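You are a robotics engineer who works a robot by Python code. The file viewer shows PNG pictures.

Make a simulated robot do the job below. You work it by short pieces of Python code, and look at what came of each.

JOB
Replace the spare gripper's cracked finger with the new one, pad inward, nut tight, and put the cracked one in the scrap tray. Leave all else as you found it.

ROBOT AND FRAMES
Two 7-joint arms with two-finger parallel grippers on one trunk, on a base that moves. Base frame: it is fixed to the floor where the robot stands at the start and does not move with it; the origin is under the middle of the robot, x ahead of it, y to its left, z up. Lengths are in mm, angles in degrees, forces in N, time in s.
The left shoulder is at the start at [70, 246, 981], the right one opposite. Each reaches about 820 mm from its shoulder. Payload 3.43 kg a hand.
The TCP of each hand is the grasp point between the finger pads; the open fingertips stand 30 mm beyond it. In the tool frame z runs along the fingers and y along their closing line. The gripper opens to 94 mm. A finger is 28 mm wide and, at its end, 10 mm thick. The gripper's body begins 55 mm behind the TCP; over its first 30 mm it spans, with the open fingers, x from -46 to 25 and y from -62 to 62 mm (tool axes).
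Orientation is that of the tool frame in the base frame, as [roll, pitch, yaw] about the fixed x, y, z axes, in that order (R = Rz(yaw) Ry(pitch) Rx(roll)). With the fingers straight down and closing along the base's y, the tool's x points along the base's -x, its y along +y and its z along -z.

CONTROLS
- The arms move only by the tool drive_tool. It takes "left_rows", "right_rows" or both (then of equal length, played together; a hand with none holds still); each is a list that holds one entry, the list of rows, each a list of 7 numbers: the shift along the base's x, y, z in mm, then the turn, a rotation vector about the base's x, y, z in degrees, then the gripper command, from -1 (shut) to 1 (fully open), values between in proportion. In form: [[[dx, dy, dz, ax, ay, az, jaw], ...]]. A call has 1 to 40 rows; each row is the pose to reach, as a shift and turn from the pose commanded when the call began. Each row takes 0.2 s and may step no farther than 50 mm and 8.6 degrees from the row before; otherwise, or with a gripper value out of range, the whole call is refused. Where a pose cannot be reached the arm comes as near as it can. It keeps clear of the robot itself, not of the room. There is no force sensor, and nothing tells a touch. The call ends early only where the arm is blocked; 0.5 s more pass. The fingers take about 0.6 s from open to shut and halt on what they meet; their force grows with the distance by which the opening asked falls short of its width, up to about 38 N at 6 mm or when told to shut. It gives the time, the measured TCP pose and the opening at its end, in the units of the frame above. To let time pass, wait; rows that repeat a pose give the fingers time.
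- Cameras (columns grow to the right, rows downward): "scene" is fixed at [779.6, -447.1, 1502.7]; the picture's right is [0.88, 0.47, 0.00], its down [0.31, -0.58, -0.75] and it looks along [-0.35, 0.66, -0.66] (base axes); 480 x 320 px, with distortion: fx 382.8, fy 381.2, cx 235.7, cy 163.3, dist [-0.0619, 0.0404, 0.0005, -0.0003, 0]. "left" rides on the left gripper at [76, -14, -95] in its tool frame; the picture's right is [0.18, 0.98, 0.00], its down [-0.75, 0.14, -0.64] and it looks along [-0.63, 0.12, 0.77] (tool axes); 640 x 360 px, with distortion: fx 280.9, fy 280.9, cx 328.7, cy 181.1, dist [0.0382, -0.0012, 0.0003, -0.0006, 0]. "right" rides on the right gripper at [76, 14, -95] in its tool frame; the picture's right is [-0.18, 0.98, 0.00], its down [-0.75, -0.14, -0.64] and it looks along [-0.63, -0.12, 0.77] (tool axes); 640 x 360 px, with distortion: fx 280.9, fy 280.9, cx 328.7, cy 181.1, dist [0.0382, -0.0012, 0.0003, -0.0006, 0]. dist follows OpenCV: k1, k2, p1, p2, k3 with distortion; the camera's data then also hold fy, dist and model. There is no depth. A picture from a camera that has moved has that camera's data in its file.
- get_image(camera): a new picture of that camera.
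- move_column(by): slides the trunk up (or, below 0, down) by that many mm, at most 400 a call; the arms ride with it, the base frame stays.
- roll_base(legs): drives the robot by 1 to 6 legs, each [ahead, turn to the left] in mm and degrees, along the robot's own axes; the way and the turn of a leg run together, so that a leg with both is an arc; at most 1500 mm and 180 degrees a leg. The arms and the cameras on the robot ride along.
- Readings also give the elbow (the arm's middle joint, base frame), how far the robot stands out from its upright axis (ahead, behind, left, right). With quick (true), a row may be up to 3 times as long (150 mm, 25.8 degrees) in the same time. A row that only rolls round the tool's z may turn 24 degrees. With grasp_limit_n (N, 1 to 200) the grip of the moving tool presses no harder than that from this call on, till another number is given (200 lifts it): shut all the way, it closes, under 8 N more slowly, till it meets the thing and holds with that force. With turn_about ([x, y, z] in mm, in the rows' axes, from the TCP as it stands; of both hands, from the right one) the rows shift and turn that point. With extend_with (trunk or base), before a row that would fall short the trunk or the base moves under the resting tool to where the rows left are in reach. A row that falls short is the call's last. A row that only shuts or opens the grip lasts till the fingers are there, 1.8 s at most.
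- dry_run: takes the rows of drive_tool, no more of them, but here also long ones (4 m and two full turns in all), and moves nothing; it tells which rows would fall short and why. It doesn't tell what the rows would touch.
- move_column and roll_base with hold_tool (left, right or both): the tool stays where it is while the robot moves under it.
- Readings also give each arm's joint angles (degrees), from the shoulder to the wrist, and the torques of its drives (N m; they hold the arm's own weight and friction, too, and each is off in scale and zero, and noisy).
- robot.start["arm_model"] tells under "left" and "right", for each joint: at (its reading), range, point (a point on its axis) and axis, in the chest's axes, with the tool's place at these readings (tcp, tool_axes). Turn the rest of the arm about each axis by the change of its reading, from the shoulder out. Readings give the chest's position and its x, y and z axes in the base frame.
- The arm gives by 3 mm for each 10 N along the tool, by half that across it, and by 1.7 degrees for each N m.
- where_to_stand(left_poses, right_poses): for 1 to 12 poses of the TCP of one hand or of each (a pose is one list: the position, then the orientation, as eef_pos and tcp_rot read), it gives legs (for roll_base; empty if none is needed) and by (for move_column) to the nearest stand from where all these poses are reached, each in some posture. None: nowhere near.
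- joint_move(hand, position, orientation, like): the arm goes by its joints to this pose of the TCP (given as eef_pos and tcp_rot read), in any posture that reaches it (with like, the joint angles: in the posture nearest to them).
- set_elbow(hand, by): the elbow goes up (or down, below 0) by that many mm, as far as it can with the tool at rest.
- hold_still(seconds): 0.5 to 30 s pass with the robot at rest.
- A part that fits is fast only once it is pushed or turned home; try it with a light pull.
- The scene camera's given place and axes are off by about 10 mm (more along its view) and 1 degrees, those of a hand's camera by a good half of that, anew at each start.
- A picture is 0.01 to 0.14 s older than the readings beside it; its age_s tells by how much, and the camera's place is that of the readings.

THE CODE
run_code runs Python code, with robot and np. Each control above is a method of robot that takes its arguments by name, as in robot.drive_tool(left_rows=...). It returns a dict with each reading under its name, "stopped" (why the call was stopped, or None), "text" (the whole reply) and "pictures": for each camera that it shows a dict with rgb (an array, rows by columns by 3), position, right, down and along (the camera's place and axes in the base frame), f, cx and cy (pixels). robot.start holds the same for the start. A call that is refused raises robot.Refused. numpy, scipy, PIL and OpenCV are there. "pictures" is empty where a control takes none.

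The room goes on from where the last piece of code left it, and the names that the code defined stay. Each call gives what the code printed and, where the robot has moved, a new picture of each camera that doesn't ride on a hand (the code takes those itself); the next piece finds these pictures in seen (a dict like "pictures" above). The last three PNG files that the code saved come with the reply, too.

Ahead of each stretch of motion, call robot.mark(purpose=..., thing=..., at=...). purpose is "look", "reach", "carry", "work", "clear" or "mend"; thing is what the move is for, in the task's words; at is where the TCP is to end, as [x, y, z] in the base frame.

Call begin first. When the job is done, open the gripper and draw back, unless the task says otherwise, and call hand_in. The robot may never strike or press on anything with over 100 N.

Request:
begin()

```text
The code runs in /workdir/runs/start0.
time: 0.0
left_eef_pos: [469.1, 265.1, 1160.9]
left_tcp_rot: [-180.0, 0.0, 179.9]
left_finger_gap: 93.9
left_joint angles: [169.3, 14.9, 16.3, 70.7, 28.2, -128.0, 55.8]
left_joint torques: [16.27, -2.59, 3.65, -8.78, 0.01, -0.16, -0.06]
left_elbow: [151.2, 311.4, 1256.0]
right_eef_pos: [346.4, -96.2, 1169.0]
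right_tcp_rot: [179.6, 0.0, 179.6]
right_finger_gap: 94.0
right_joint angles: [152.1, 29.5, 79.4, 88.1, 87.3, 144.4, -172.5]
right_joint torques: [12.51, 0.6, 4.02, -4.1, 0.06, -0.13, 0.11]
right_elbow: [198.4, -365.3, 1213.3]
trunk travel left (down, up): [-561.0, 279.0]
robot x, y, heading: [0.1, -1.8, -0.0]
stands out: [528.0, 272.0, 378.0, 435.0]
chest position: [-1.7, -0.6, 980.8]
chest axes: [[1.0, 0.0, -0.0001], [0.0, 1.0, 0.0], [0.0001, 0.0, 1.0]]
at 0 s; pictures: scene
```

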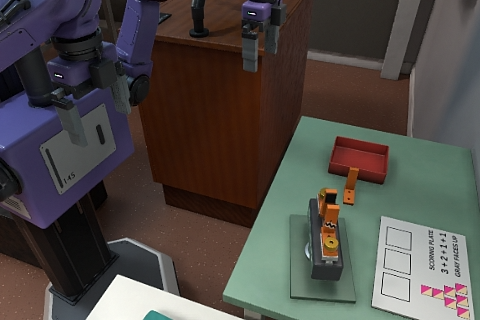

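```python
from PIL import Image
import cv2, json
print(robot.start.keys())
print(robot.start['arm_model'])
def grab(cam, name=None, scale=1):
    r = robot.get_image(camera=cam)
    p = r['pictures'][cam]
    if name:
        im = Image.fromarray(p['rgb'])
        if scale!=1: im = im.resize((int(im.width*scale), int(im.height*scale)), Image.LANCZOS)
        im.save(name)
    return p
ps = grab('scene','s0.png',3)
pl = grab('left','l0.png',2)
pr = grab('right','r0.png',2)
for p in (ps,pl,pr):
    print({k:v for k,v in p.items() if k!='rgb'})
```

```text
dict_keys(['stopped', 'text', 'time', 'left_eef_pos', 'left_tcp_rot', 'left_finger_gap', 'left_joint angles', 'left_joint torques', 'left_elbow', 'right_eef_pos', 'right_tcp_rot', 'right_finger_gap', 'right_joint angles', 'right_joint torques', 'right_elbow', 'trunk travel left (down, up)', 'robot x, y, heading', 'stands out', 'chest position', 'chest axes', 'pictures', 'arm_model'])
{'left': {'at': [169.25, 14.86, 16.32, 70.7, 28.19, -127.99, 55.83], 'range': [[-66.0, 170.0], [-23.0, 147.0], [-147.0, 147.0], [2.0, 144.0], [-164.0, 164.0], [-164.0, 164.0], [-172.0, 172.0]], 'point': [[69.9, 177.0, 0.1], [69.9, 246.3, 0.1], [85.5, 268.5, 82.6], [150.4, 312.5, 271.8], [249.0, 303.9, 322.2], [467.9, 264.9, 370.3], [467.9, 264.9, 315.3]], 'axis': [[0.0, -1.0, 0.0], [-0.9825, 0.0, 0.1863], [-0.1801, -0.2565, -0.9496], [0.2302, 0.9276, -0.2942], [-0.9621, 0.1715, -0.2119], [-0.7167, -0.4864, 0.4998], [-0.0005, 0.0, 1.0]], 'slides': [False, False, False, False, False, False, False], 'tcp': [468.0, 264.9, 180.3], 'tool_axes': [[-1.0, 0.0, -0.0005], [0.0, 1.0, 0.0], [0.0005, 0.0, -1.0]]}, 'right': {'at': [152.11, 29.48, 79.41, 88.12, 87.3, 144.37, -172.45], 'range': [[-66.0, 170.0], [-23.0, 147.0], [-147.0, 147.0], [2.0, 144.0],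 [-164.0, 164.0], [-164.0, 164.0], [-172.0, 172.0]], 'point': [[69.9, -177.1, 0.1], [69.9, -246.3, 0.1], [105.3, -289.1, 66.9], [199.3, -363.4, 233.0], [254.0, -289.0, 294.7], [345.4, -98.2, 378.1], [345.6, -97.8, 323.1]], 'axis': [[0.0, -1.0, 0.0], [0.8839, 0.0, -0.4677], [0.4071, -0.4921, 0.7694], [-0.8265, 0.16, 0.5397], [0.4018, 0.8391, 0.3667], [-0.1063, 0.8629, -0.4941], [0.0028, 0.0074, -1.0]], 'slides': [False, False, False, False, False, False, False], 'tcp': [345.9, -96.8, 188.1], 'tool_axes': [[-1.0, 0.007, -0.0028], [0.007, 1.0, 0.0074], [0.0028, 0.0074, -1.0]]}}
{'position': array([ 779.6, -447.1, 1502.7]), 'right': array([0.8827, 0.47  , 0.    ]), 'down': array([ 0.3094, -0.5811, -0.7527]), 'along': array([-0.3538,  0.6644, -0.6583]), 'f': 382.8, 'cx': 235.7, 'cy': 163.3, 'fy': 381.2, 'dist': array([-0.0619,  0.0404,  0.0005, -0.0003,  0.    ]), 'model': 'radial', 'age_s': 0.101}
{'position': array([ 393.7,  250. , 1257.2]), 'right': array([-1.845e-01,  9.828e-01,  5.000e-04]), 'down': array([0.754 , 0.1412, 0.6415]), 'along': array([ 0.6304,  0.1187, -0.7671]), 'f': 280.9, 'cx': 328.7, 'cy': 181.1, 'fy': 280.9, 'dist': array([ 0.0382, -0.0012,  0.0003, -0.0006,  0.    ]), 'model': 'radial', 'age_s': 0.071}
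{'position': array([ 269.9,  -82.9, 1264.3]), 'right': array([0.1901, 0.9818, 0.008 ]), 'down': array([ 0.7516, -0.1508,  0.6422]), 'along': array([ 0.6317, -0.1161, -0.7665]), 'f': 280.9, 'cx': 328.7, 'cy': 181.1, 'fy': 280.9, 'dist': array([ 0.0382, -0.0012,  0.0003, -0.0006,  0.    ]), 'model': 'radial', 'age_s': 0.071}
at 0 s; pictures: s0.png, l0.png, r0.png
```

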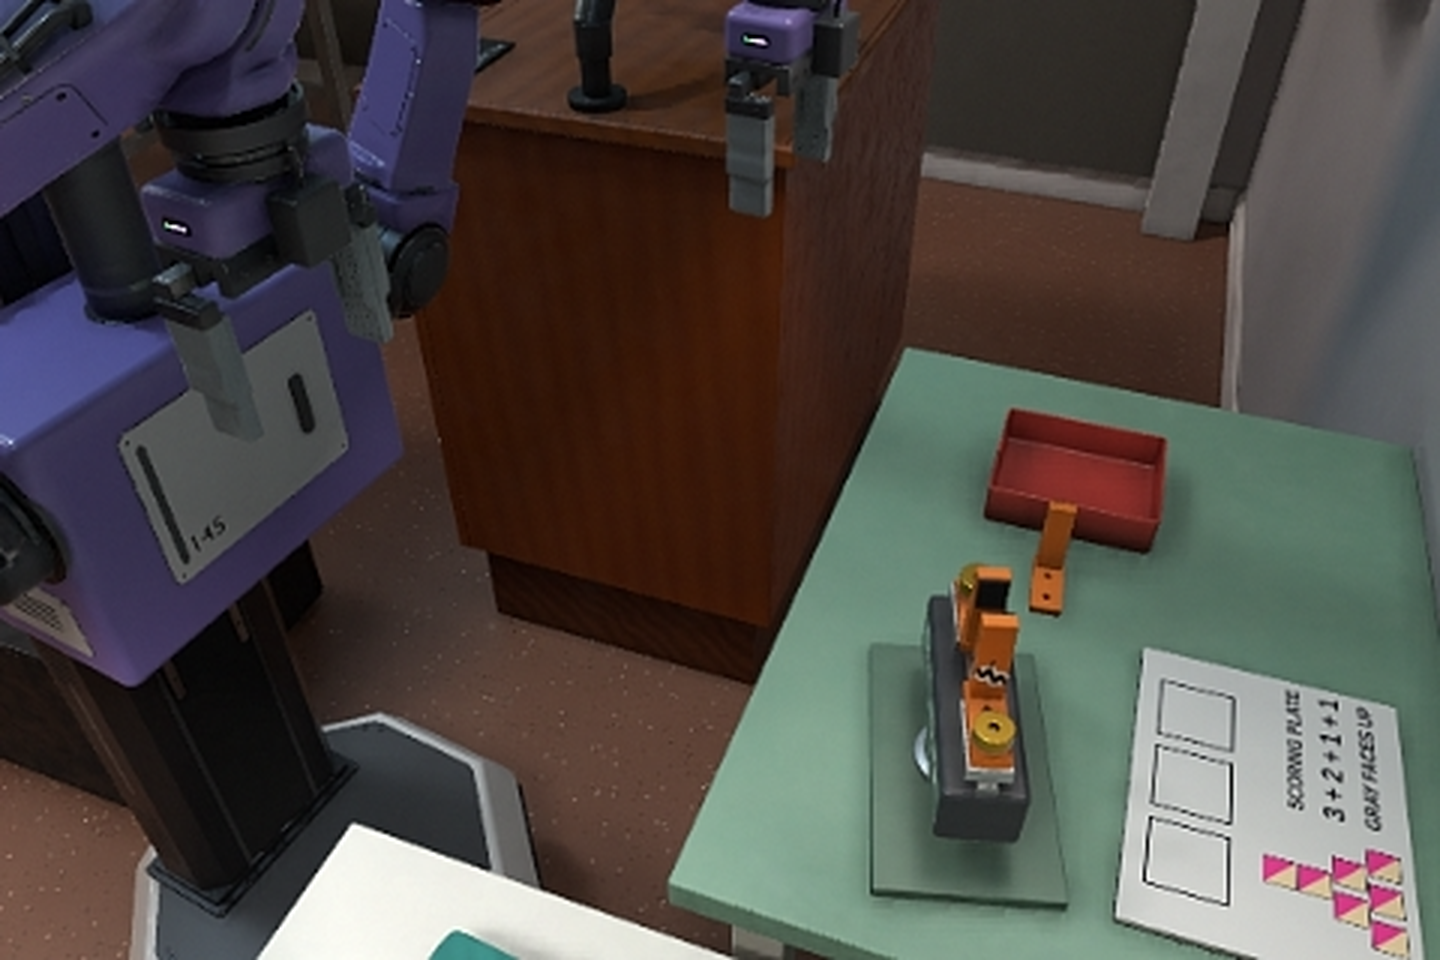

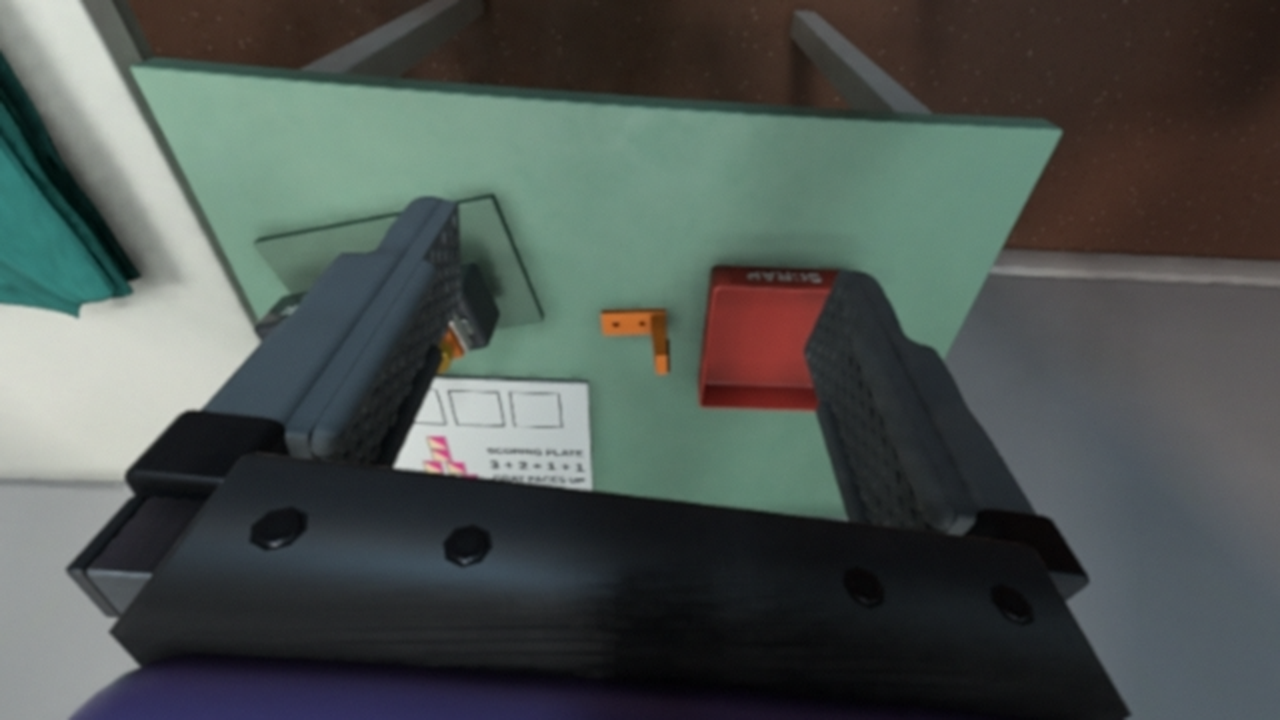

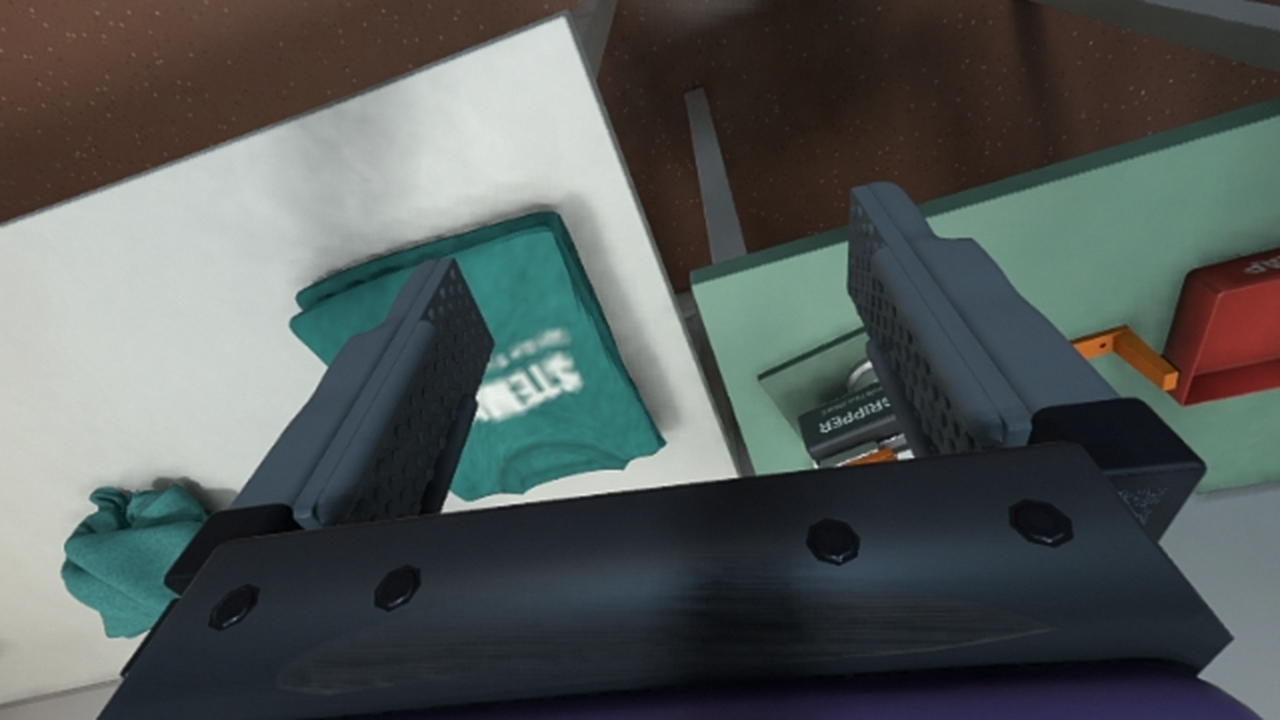

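```python
def crop(p, box, name, s=8, interp=Image.BICUBIC):
    im = Image.fromarray(p['rgb']).crop(box)
    im = im.resize((im.width*s, im.height*s), interp)
    im.save(name)
crop(ps,(285,150,385,310),'c1.png',8)
crop(pl,(200,80,440,230),'c2.png',6)
crop(pr,(340,110,640,260),'c3.png',5)
```

```text
at 0 s; pictures: c1.png, c2.png, c3.png
```

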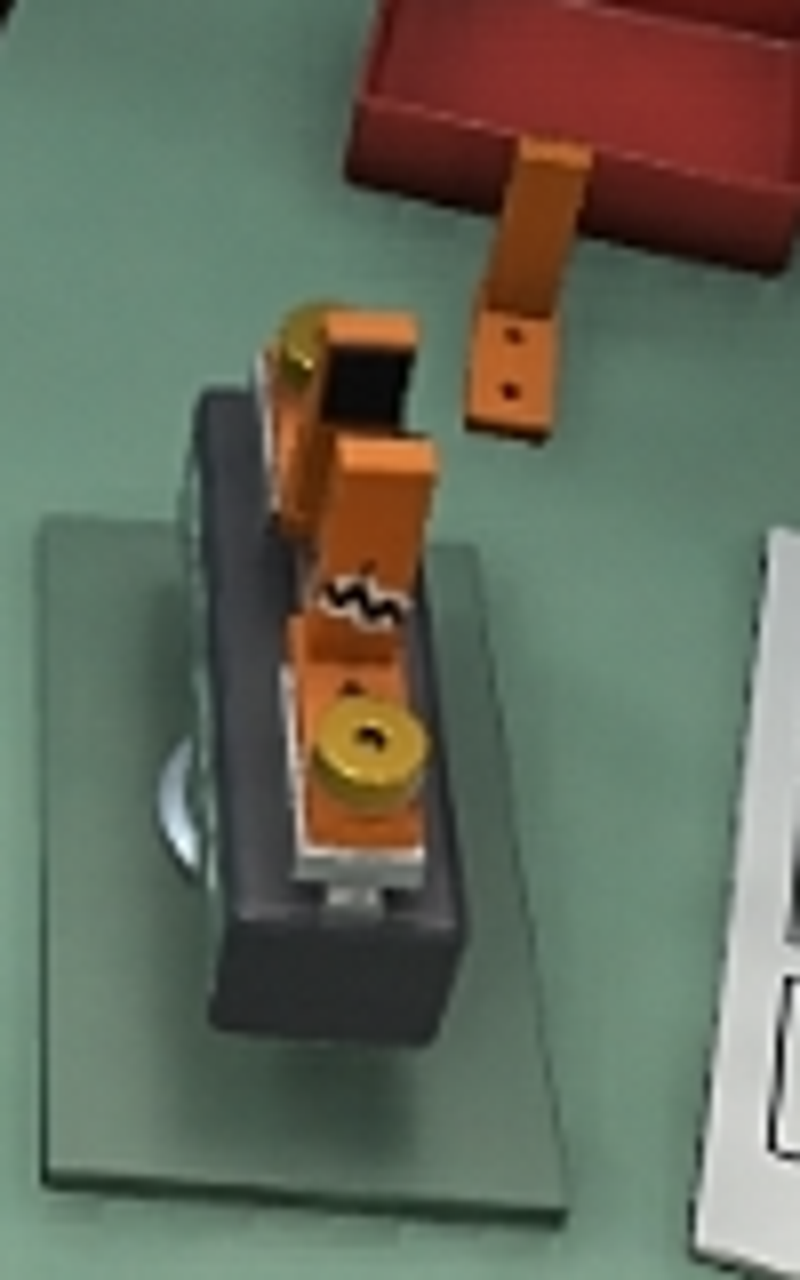

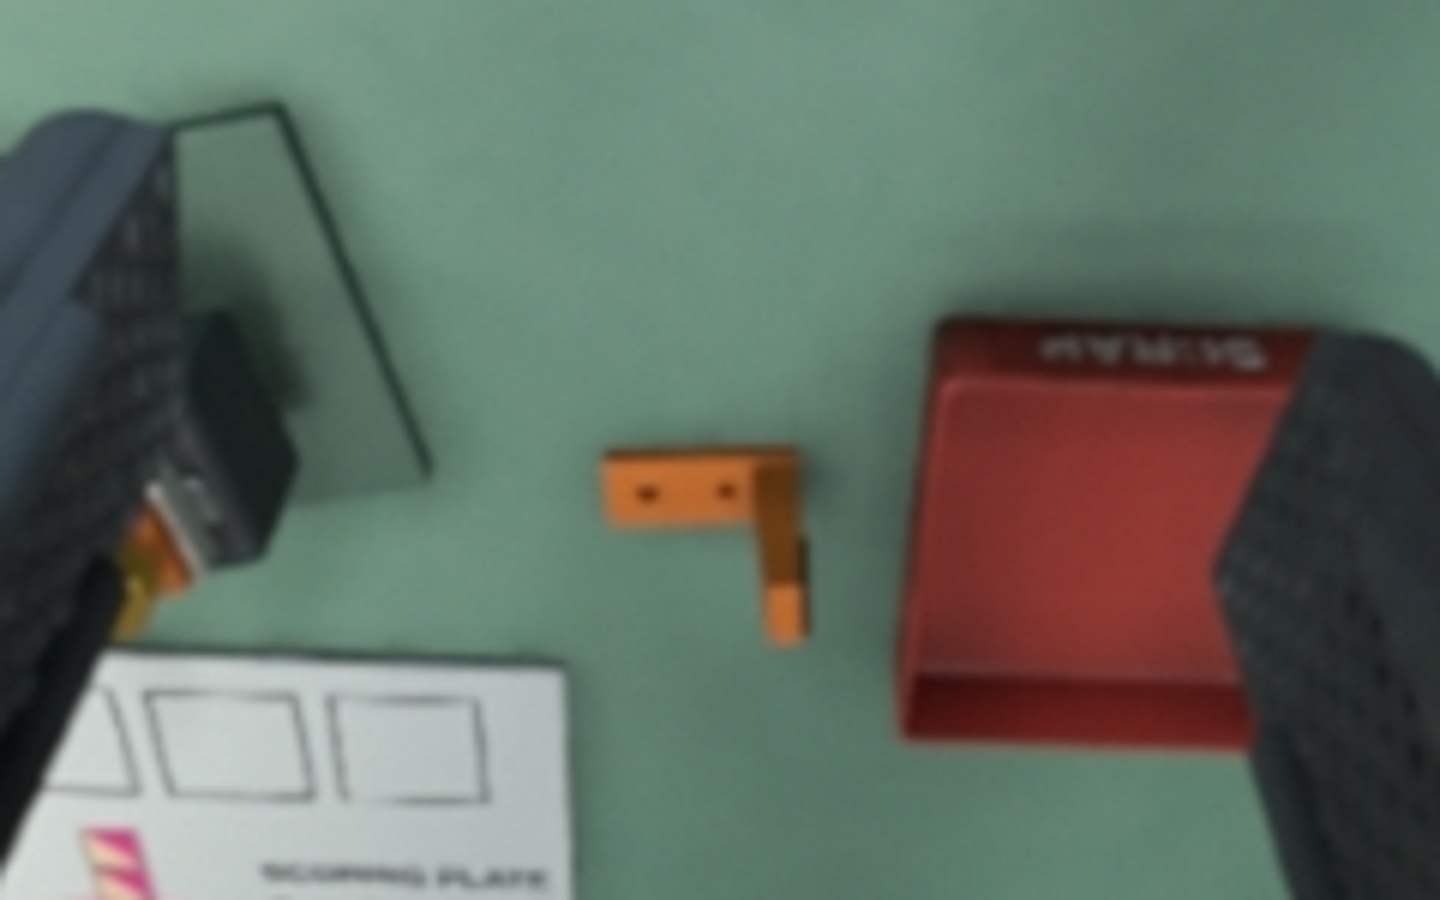

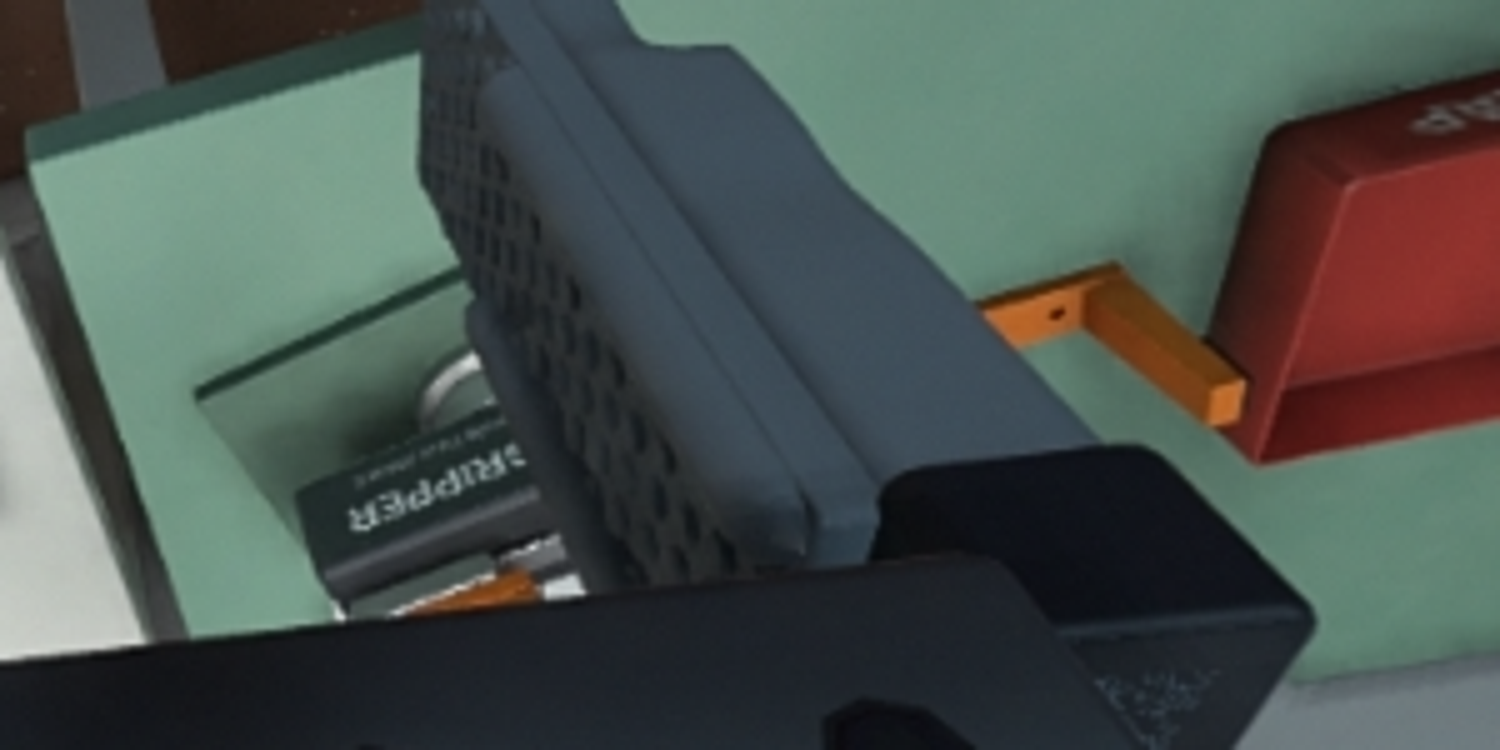

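```python
from scipy.spatial.transform import Rotation as Rot
from scipy.optimize import least_squares
np.set_printoptions(precision=2, suppress=True, linewidth=160)
def Kof(p): return np.array([[p['f'],0,p['cx']],[0,p.get('fy',p['f']),p['cy']],[0,0,1.]])
def Rof(p):
    M=np.array([p['right'],p['down'],p['along']]).T
    U,_,Vt=np.linalg.svd(M); return U@Vt
def ray(p,uv):
    n=cv2.undistortPoints(np.array([[uv]],float),Kof(p),np.array(p['dist'],float)).ravel()
    d=Rof(p)@np.array([n[0],n[1],1.]); return np.array(p['position'],float), d/np.linalg.norm(d)
def proj(p,X):
    X=np.atleast_2d(X).astype(float); c=(X-np.array(p['position']))@Rof(p)
    uv,_=cv2.projectPoints(c,np.zeros(3),np.zeros(3),Kof(p),np.array(p['dist'],float)); return uv.reshape(-1,2)
def onz(p,uv,z):
    o,d=ray(p,uv); return o+d*(z-o[2])/d[2]
def tri(obs):
    A=np.zeros((3,3));b=np.zeros(3);rs=[ray(p,uv) for p,uv in obs]
    for o,d in rs:
        M=np.eye(3)-np.outer(d,d);A+=M;b+=M@o
    X=np.linalg.solve(A,b)
    return X,[round(float(np.linalg.norm(np.cross(X-o,d))),1) for o,d in rs]
def cp(o,s): return lambda u,v:(o[0]+u/s-0.5,o[1]+v/s-0.5)
S=cp((285,150),8);L=cp((200,80),6);Rr=cp((340,110),5)
print('inner hole',tri([(ps,S(513,334)),(pl,L(727,491)),(pr,Rr(1057,314))]))
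print('outer hole',tri([(ps,S(510,390)),(pl,L(648,494))]))
print('top',tri([(ps,S(555,152)),(pl,L(785,613)),(pr,Rr(1226,402))]))
print('plate corner far-left',tri([(ps,S(42,517)),(pl,L(278,106))]))
print('plate corner far-right',tri([(ps,S(475,545)),(pl,L(430,478))]))
print('plate corner near-left',tri([(ps,S(47,1175)),(pl,(258/2,241/2)),(pr,Rr(197,400))]))
print('table corner',tri([(ps,(670/3,885/3)),(pl,(133/2,67/2)),(pr,Rr(30,163))]))
print('table corner2',tri([(ps,(906/3,349/3)),(pl,(1061/2,130/2))]))
print('tray corner',tri([(ps,(1157/3,521/3)),(pl,L(903,738)),(pr,Rr(1260,462))]))
```

```text
inner hole (array([712.68, 294.8 , 808.85]), [1.5, 2.2, 2.0])
outer hole (array([719.26, 268.47, 809.68]), [1.4, 1.4])
top (array([708.37, 313.24, 871.56]), [1.9, 2.4, 2.5])
plate corner far-left (array([608.68, 150.81, 808.79]), [0.7, 0.7])
plate corner far-right (array([726.82, 198.98, 810.26]), [0.1, 0.1])
plate corner near-left (array([691.98, -48.55, 806.29]), [1.4, 1.6, 0.8])
table corner (array([ 567.97, -103.04,  794.09]), [0.2, 1.5, 1.5])
table corner2 (array([480.27, 588.87, 790.05]), [3.7, 3.7])
tray corner (array([782.59, 369.79, 839.94]), [1.6, 2.5, 3.4])
at 0 s; pictures: none, as the robot has not moved
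```

```python
print('white corner',tri([(ps,(357/3,824/3)),(pr,(567/2,15/2))]))
W=tri([(ps,(357/3,824/3)),(pr,(567/2,15/2))])[0]
for uv in [(0,225/2),(735/2,470/2)]: print(onz(pr,uv,W[2]))
print('cabinet bottom', onz(ps,(755/3,680/3),0), onz(ps,(500/3,610/3),0))
print('base corners', [onz(ps,(u/3,v/3),150) for u,v in [(380,715),(505,770),(540,885),(150,850)]])
print('legs', onz(pr,(695/2,90/2),0), onz(pl,(803/2,15/2),0))
c=np.array([709.4,75.3,0]);n=np.array([0.922,0.386,0])
def onplane(p,uv,c,n):
    o,d=ray(p,uv); return o+d*((c-o)@n)/(d@n)
for nm,uv in dict(nut=(370,738),top=(387,455),top2=(372,330),pin=(351,688),nut2=(318,335)).items():
    print(nm,onplane(ps,S(*uv),c,n), [onz(ps,S(*uv),z) for z in (900,930,960,990)])
print('body corner',tri([(ps,S(200,392)),(pl,L(222,470))]))
print('body corner NL top',tri([(ps,S(230,918)),(pr,Rr(325,580))]))
print('body corner NL bot',tri([(ps,S(211,1028)),(pr,Rr(297,490))]))
r=robot.where_to_stand(left_poses=[[712,310,860,180,0,180],[720,40,980,180,0,200],[720,430,900,180,0,180]],right_poses=[[740,10,950,180,0,180],[740,10,950,180,0,90],[740,10,950,180,0,-90],[740,10,950,180,0,0]])
print(r['text'])
```

```text
white corner (array([ 332.67, -158.07,  768.41]), [2.1, 2.1])
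[ 400.89 -712.98  768.41]
[888.79 -90.3  768.41]
cabinet bottom [270.7  679.09   0.  ] [-199.93  608.87    0.  ]
base corners [array([-134.36,  247.45,  150.  ]), array([ 84.11, 255.69, 150.  ]), array([227.72, 130.93, 150.  ]), array([-258.37,  -75.58,  150.  ])]
legs [603.12 -57.43   0.  ] [528.87 558.28   0.  ]
nut [730.12  25.82 920.7 ] [array([728.36,  42.64, 900.  ]), array([730.91,  18.26, 930.  ]), array([733.46,  -6.12, 960.  ]), array([736.01, -30.49, 990.  ])]
top [712.55  67.77 969.61] [array([703.8, 135. , 900. ]), array([707.57, 106.03, 930.  ]), array([711.34,  77.05, 960.  ]), array([715.12,  48.08, 990.  ])]
top2 [696.95 105.05 970.83] [array([685.94, 178.58, 900.  ]), array([690.6 , 147.43, 930.  ]), array([695.26, 116.29, 960.  ]), array([699.92,  85.15, 990.  ])]
pin [720.15  49.63 906.75] [array([719.47,  55.26, 900.  ]), array([722.47,  30.26, 930.  ]), array([725.46,   5.25, 960.  ]), array([728.45, -19.76, 990.  ])]
nut2 [675.58 156.08 913.26] [array([673.24, 169.65, 900.  ]), array([678.53, 138.95, 930.  ]), array([683.83, 108.25, 960.  ]), array([689.12,  77.55, 990.  ])]
body corner (array([658.46, 149.86, 895.33]), [12.3, 12.3])
body corner NL top (array([715.39, -15.42, 893.84]), [2.2, 2.2])
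body corner NL bot (array([716.31, -14.97, 844.48]), [0.4, 0.4])
legs: [[0.0, 26.6], [335.4, 0.0], [0.0, -26.6]]
by: 100.0
at 0 s; pictures: scene
```

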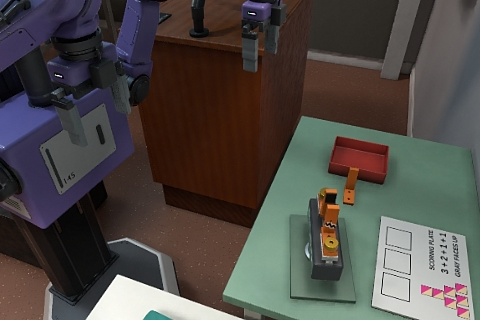

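```python
def Rt(rpy): return Rot.from_euler('xyz',rpy,degrees=True).as_matrix()
st=robot.start
def totool(r,hand,X): return (np.array(X)-np.array(r[hand+'_eef_pos']))@Rt(r[hand+'_tcp_rot'])
Rw=Rt(st['right_tcp_rot']);Pw=np.array(st['right_eef_pos'])
for uv in [(853,187),(870,182),(895,185),(938,238),(975,240),(1020,298),(1118,398),(1030,445),(1003,445),(875,255)]:
    X=onplane(pr,(uv[0]/2-.5,uv[1]/2-.5),Pw+Rw[:,0]*14,Rw[:,0]); print(uv,totool(st,'right',X))
for uv in [(452,258),(425,262),(385,325),(352,338),(325,375),(238,500),(300,520)]:
    X=onplane(pr,(uv[0]/2-.5,uv[1]/2-.5),Pw+Rw[:,0]*14,Rw[:,0]); print(uv,totool(st,'right',X))
AM=st['arm_model']
def fk(hand,q,full=False):
    m=AM[hand];T=np.eye(4);pts=[]
    for i in range(7):
        a=np.array(m['axis'][i]);a=a/np.linalg.norm(a);p=np.array(m['point'][i])
        pts.append(T[:3,:3]@p+T[:3,3])
        R=Rot.from_rotvec(a*np.radians(q[i]-m['at'][i])).as_matrix()
        Ti=np.eye(4);Ti[:3,:3]=R;Ti[:3,3]=p-R@p;T=T@Ti
    P=T[:3,:3]@np.array(m['tcp'])+T[:3,3];R=T[:3,:3]@np.array(m['tool_axes']).T
    return (P,R,np.array(pts)) if full else (P,R)
def ik(hand,P,R,q0,w=0.02):
    lo,hi=np.array(AM[hand]['range']).T
    q0=np.clip(q0,lo+1,hi-1)
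    def f(q):
        p,r=fk(hand,q);return np.r_[p-P,np.degrees(Rot.from_matrix(r@R.T).as_rotvec())*3,w*(q-q0)]
    s=least_squares(f,q0,bounds=(lo,hi));return s.x,np.linalg.norm(s.fun[:6])
def chest(bx,by,h,cz,P,yaw):
    Rz=Rt([0,0,h]);return Rz.T@(np.array(P)-[bx,by,cz]),Rz.T@Rt([180,0,yaw])
for stand in [(215,110,10,1080),(215,110,10,1180),(250,130,5,1130)]:
    print(stand)
    for hand,P,yaw in [('right',[730,26,942],90),('right',[730,26,1050],90),('left',[712,68,975],-67),('left',[712,68,1030],-67),('left',[708,313,875],-76),('left',[700,440,890],-76),('left',[712,68,975],113),('left',[708,313,875],104)]:
        q,e=ik(hand,*chest(*stand,P,yaw),np.array(AM[hand]['at'])*[1,1,1,1,1,1,0]);print(hand,P,yaw,q.round(0),round(e,1),fk(hand,q,True)[2][3].round(0))
crop(pr,(400,70,640,260),'c1.png',5)
crop(ps,(230,0,300,80),'c2.png',10)
```

```text
(853, 187) [14.   49.4  35.84]
(870, 182) [14.   53.61 36.86]
(895, 185) [14.   58.15 32.95]
(938, 238) [14.   58.24  6.78]
(975, 240) [14.   63.91  3.86]
(1020, 298) [ 14.    62.82 -15.99]
(1118, 398) [ 14.   63.6 -40.1]
(1030, 445) [ 14.    50.06 -46.21]
(1003, 445) [ 14.    47.08 -45.75]
(875, 255) [14.   45.55  4.33]
(452, 258) [ 14.   -52.67  35.07]
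(425, 262) [ 14.   -60.19  35.35]
(385, 325) [ 14.   -60.31   7.49]
(352, 338) [ 14.   -66.71   4.24]
(325, 375) [ 14.   -67.05  -8.04]
(238, 500) [ 14.   -66.87 -38.52]
(300, 520) [ 14.   -53.25 -44.17]
(215, 110, 10, 1080)
right [730, 26, 942] 90 [117.  44.  66. 104.  78.  97. -55.] 0.0 [ 278. -427.   94.]
right [730, 26, 1050] 90 [128.  41.  69.  97.  82. 112. -65.] 0.0 [ 263. -416.  136.]
left [712, 68, 975] -67 [138. -23.  39.  66.  12. -80. 172.] 6.9 [260. 116. 178.]
left [712, 68, 1030] -67 [143. -23.  38.  63.  19. -88. 172.] 9.2 [243. 116. 194.]
left [708, 313, 875] -76 [142. -23.   3.  94.  37. -55. 110.] 0.0 [257. 132. 192.]
left [700, 440, 890] -76 [139. -20. -16.  95.  49. -60.  89.] 0.0 [271. 154. 189.]
left [712, 68, 975] 113 [136. -23.  41.  63.   9. -84.  -3.] 0.0 [266. 115. 170.]
left [708, 313, 875] 104 [135.   6.  26.  94. -15. -57. -35.] 0.0 [294. 262. 185.]
(215, 110, 10, 1180)
right [730, 26, 942] 90 [107.  43.  62. 104.  74.  85. -48.] 0.0 [ 294. -423.   54.]
right [730, 26, 1050] 90 [118.  44.  66. 104.  79.  98. -56.] 0.0 [ 277. -427.   97.]
left [712, 68, 975] -67 [126. -23.  39.  68.  -2. -67. 172.] 8.5 [293. 116. 134.]
left [712, 68, 1030] -67 [133. -23.  39.  68.   5. -74. 172.] 6.9 [275. 116. 161.]
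left [708, 313, 875] -76 [127. -23.   1.  90.  32. -42. 107.] 0.0 [300. 133. 137.]
left [700, 440, 890] -76 [125. -20. -16.  92.  51. -48.  82.] 0.0 [311. 157. 136.]
left [712, 68, 975] 113 [124. -23.  41.  66.  -7. -71.  -2.] 0.0 [297. 115. 125.]
left [708, 313, 875] 104 [122.   1.  22.  90. -20. -45. -37.] 0.0 [330. 239. 131.]
(250, 130, 5, 1130)
right [730, 26, 942] 90 [112.  42.  65. 109.  76.  90. -50.] 0.0 [ 291. -420.   77.]
right [730, 26, 1050] 90 [123.  42.  70. 106.  81. 104. -59.] 0.0 [ 273. -418.  119.]
left [712, 68, 975] -67 [142. -23.  37.  80.  11. -67. 172.] 3.7 [248. 117. 190.]
left [712, 68, 1030] -67 [148. -23.  37.  77.  19. -75. 172.] 2.7 [226. 117. 209.]
left [708, 313, 875] -76 [142. -23.   3. 107.  39. -41. 103.] 0.0 [256. 132. 192.]
left [700, 440, 890] -76 [139. -21. -17. 110.  57. -48.  76.] 0.0 [270. 149. 187.]
left [712, 68, 975] 113 [141. -23.  38.  79.   9. -68.  -5.] 0.0 [251. 116. 188.]
left [708, 313, 875] 104 [135.   7.  22. 107. -24. -43. -30.] 0.0 [292. 273. 187.]
at 0 s; pictures: c1.png, c2.png
```

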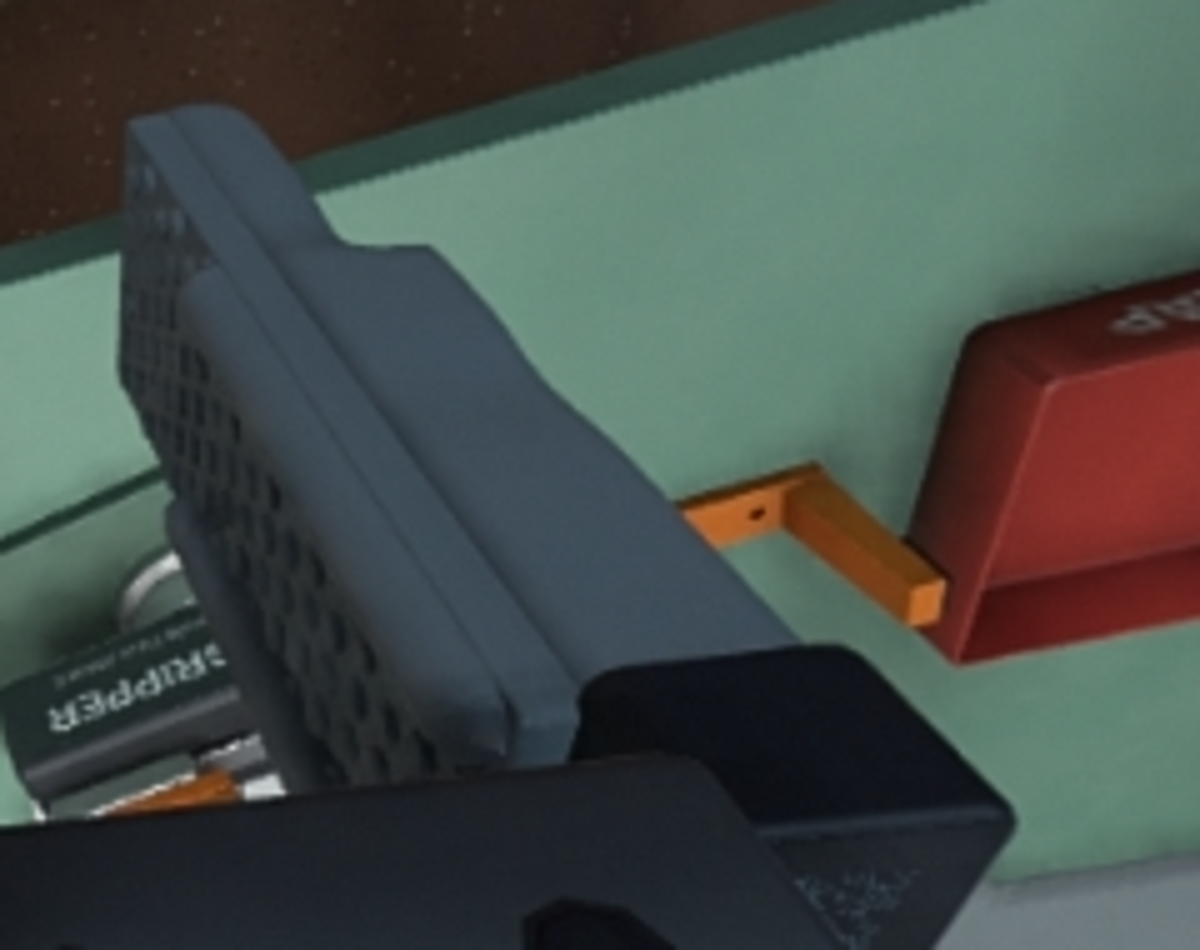

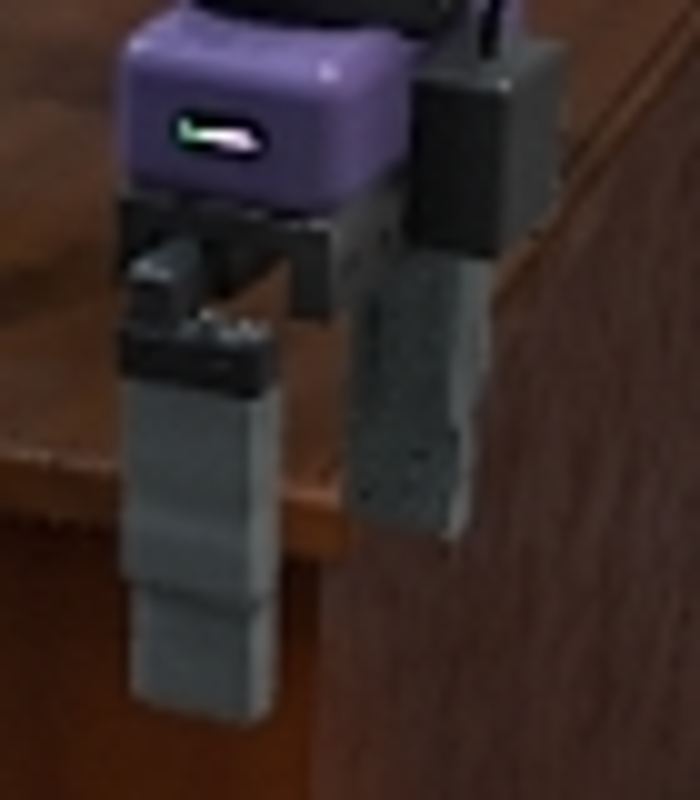

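```python
for hand,P,yaw in [('right',[730,26,942],90),('right',[730,26,1080],90),('left',[712,68,975],203),('left',[712,68,1040],203),('left',[708,313,875],194),('left',[700,440,890],194),('left',[700,440,1040],194)]:
    q,e=ik(hand,*chest(220,130,5,981,P,yaw),np.array(AM[hand]['at'])*[1,1,1,1,1,1,0]);print(hand,P,yaw,q.round(0),round(e,1),fk(hand,q,True)[2][3].round(0))
robot.mark(purpose='reach',thing="nut of the spare gripper's cracked finger",at=[573,64,1169])
r=robot.roll_base(legs=[[40,36],[180,0],[40,-31]])
print(r['text'])
ps1=grab('scene');pl1=grab('left','l1.png',2);pr1=grab('right','r1.png',2)
```

```text
right [730, 26, 942] 90 [125.  37.  70.  95.  82. 110. -67.] 0.0 [ 277. -400.  135.]
right [730, 26, 1080] 90 [139.  28.  68.  77.  83. 130. -87.] 0.0 [ 256. -359.  194.]
left [712, 68, 975] 203 [146. -23.  35.  59.  27. -98.  90.] 0.0 [233. 117. 203.]
left [712, 68, 1040] 203 [ 145.  -23.   37.   46.   33. -114.   98.] 0.0 [237. 117. 200.]
left [708, 313, 875] 194 [157. -16.   5.  99.  33. -67.  30.] 0.0 [207. 164. 243.]
left [700, 440, 890] 194 [157.  -3.  -5. 100.  24. -67.  21.] 0.0 [210. 236. 255.]
left [700, 440, 1040] 194 [166.   1.  -2.  85.  29. -97.  36.] 0.0 [170. 254. 273.]
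time: 5.1
left_eef_pos: [659.6, 433.9, 1162.2]
left_tcp_rot: [180.0, 0.0, -175.0]
left_finger_gap: 93.9
left_joint angles: [169.3, 14.8, 16.2, 70.7, 28.3, -128.0, 55.8]
left_joint torques: [15.62, -2.62, 3.48, -9.06, 0.0, -0.31, -0.08]
left_elbow: [339.0, 455.6, 1254.5]
right_eef_pos: [569.6, 62.0, 1168.4]
right_tcp_rot: [179.6, 0.1, -175.4]
right_finger_gap: 94.0
right_joint angles: [152.2, 29.6, 79.3, 88.3, 87.4, 144.2, -172.4]
right_joint torques: [12.23, 0.0, 4.02, -4.16, 0.08, -0.12, 0.11]
right_elbow: [446.2, -215.8, 1213.7]
trunk travel left (down, up): [-561.0, 279.0]
robot x, y, heading: [218.9, 125.6, 4.9]
stands out: [528.0, 272.0, 377.0, 436.0]
chest position: [216.2, 129.8, 982.2]
chest axes: [[0.9962, 0.0874, -0.0002], [-0.0874, 0.9962, 0.0002], [0.0003, -0.0002, 1.0]]
at 5 s; pictures: scene, l1.png, r1.png
```

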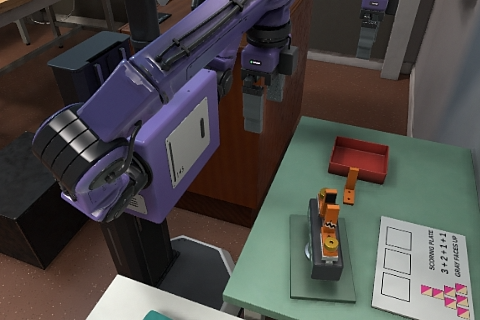

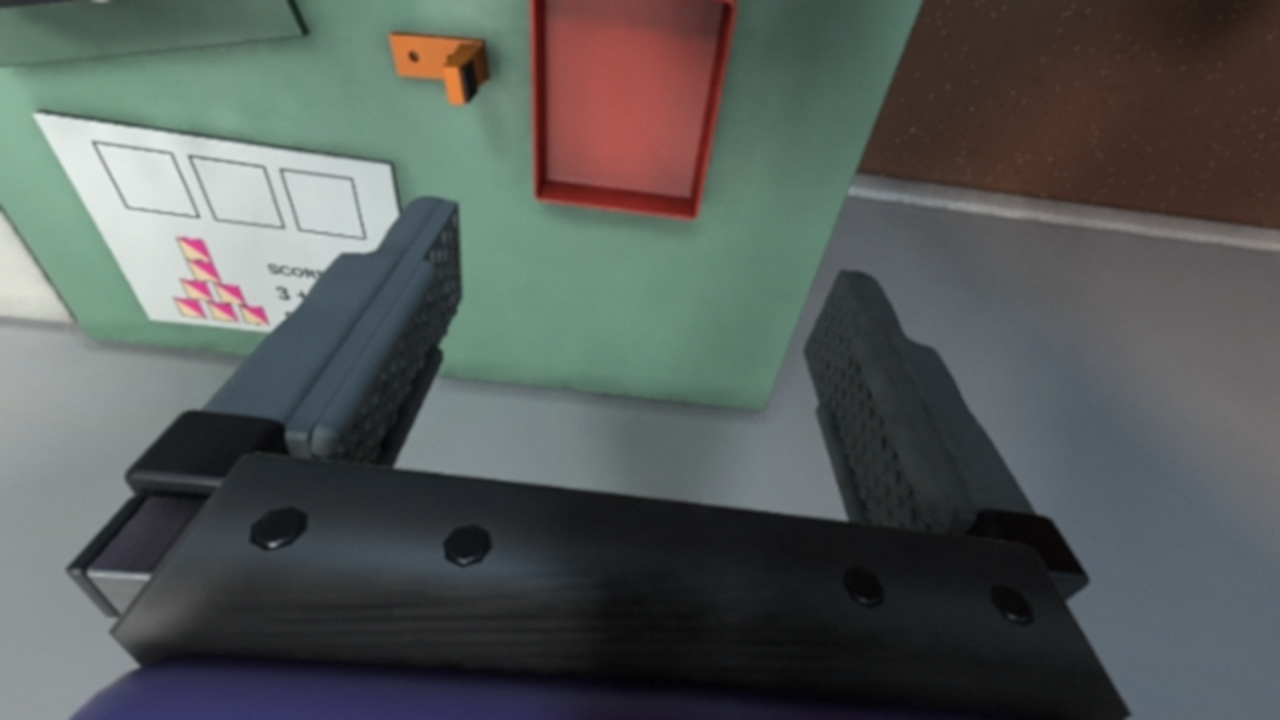

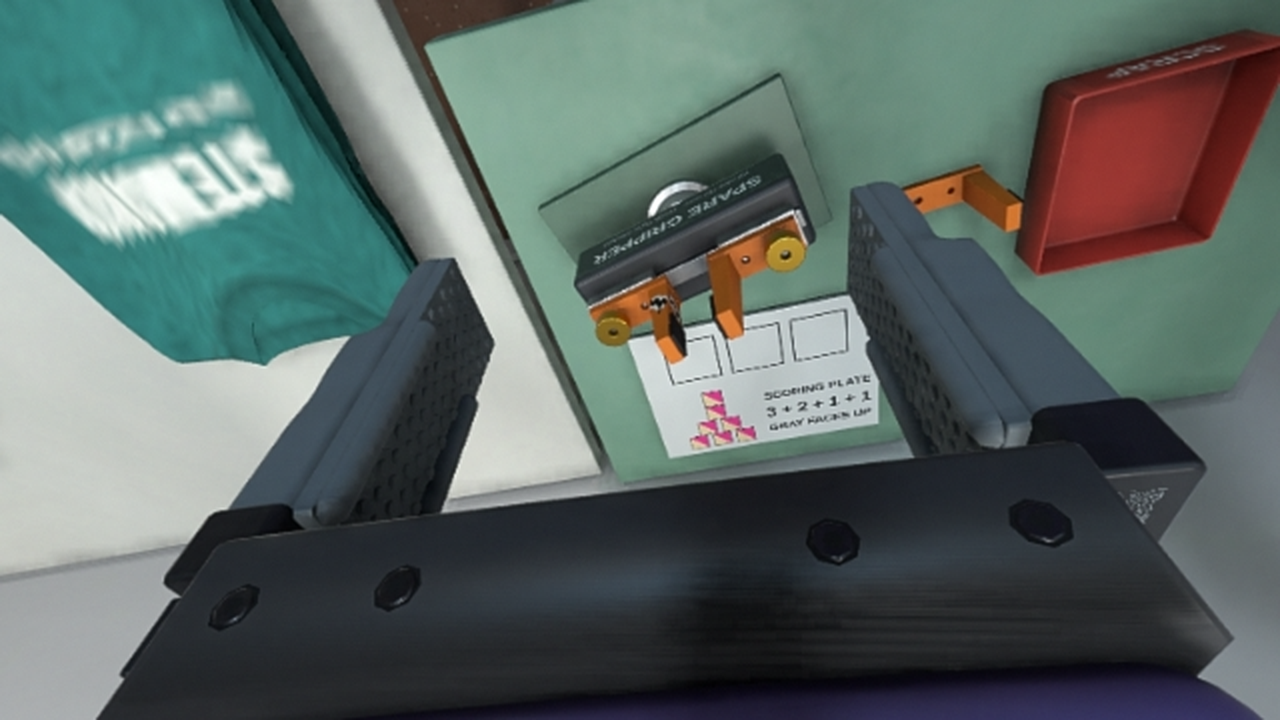

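```python
r1=r
def avg(cam,n=6):
    ps_=[grab(cam) for i in range(n)]
    p=dict(ps_[-1]);p['rgb']=np.mean([q['rgb'].astype(float) for q in ps_],0).round().astype(np.uint8);return p
pr1=avg('right');pl1=avg('left');ps1=avg('scene')
crop(pr1,(260,25,430,195),'c1.png',8)
crop(pl1,(130,0,380,120),'c2.png',6)
crop(pr1,(430,5,640,145),'c3.png',6)
print(robot.get_image(camera='right')['text'])
```

```text
taken
at 5 s; pictures: c1.png, c2.png, c3.png
```

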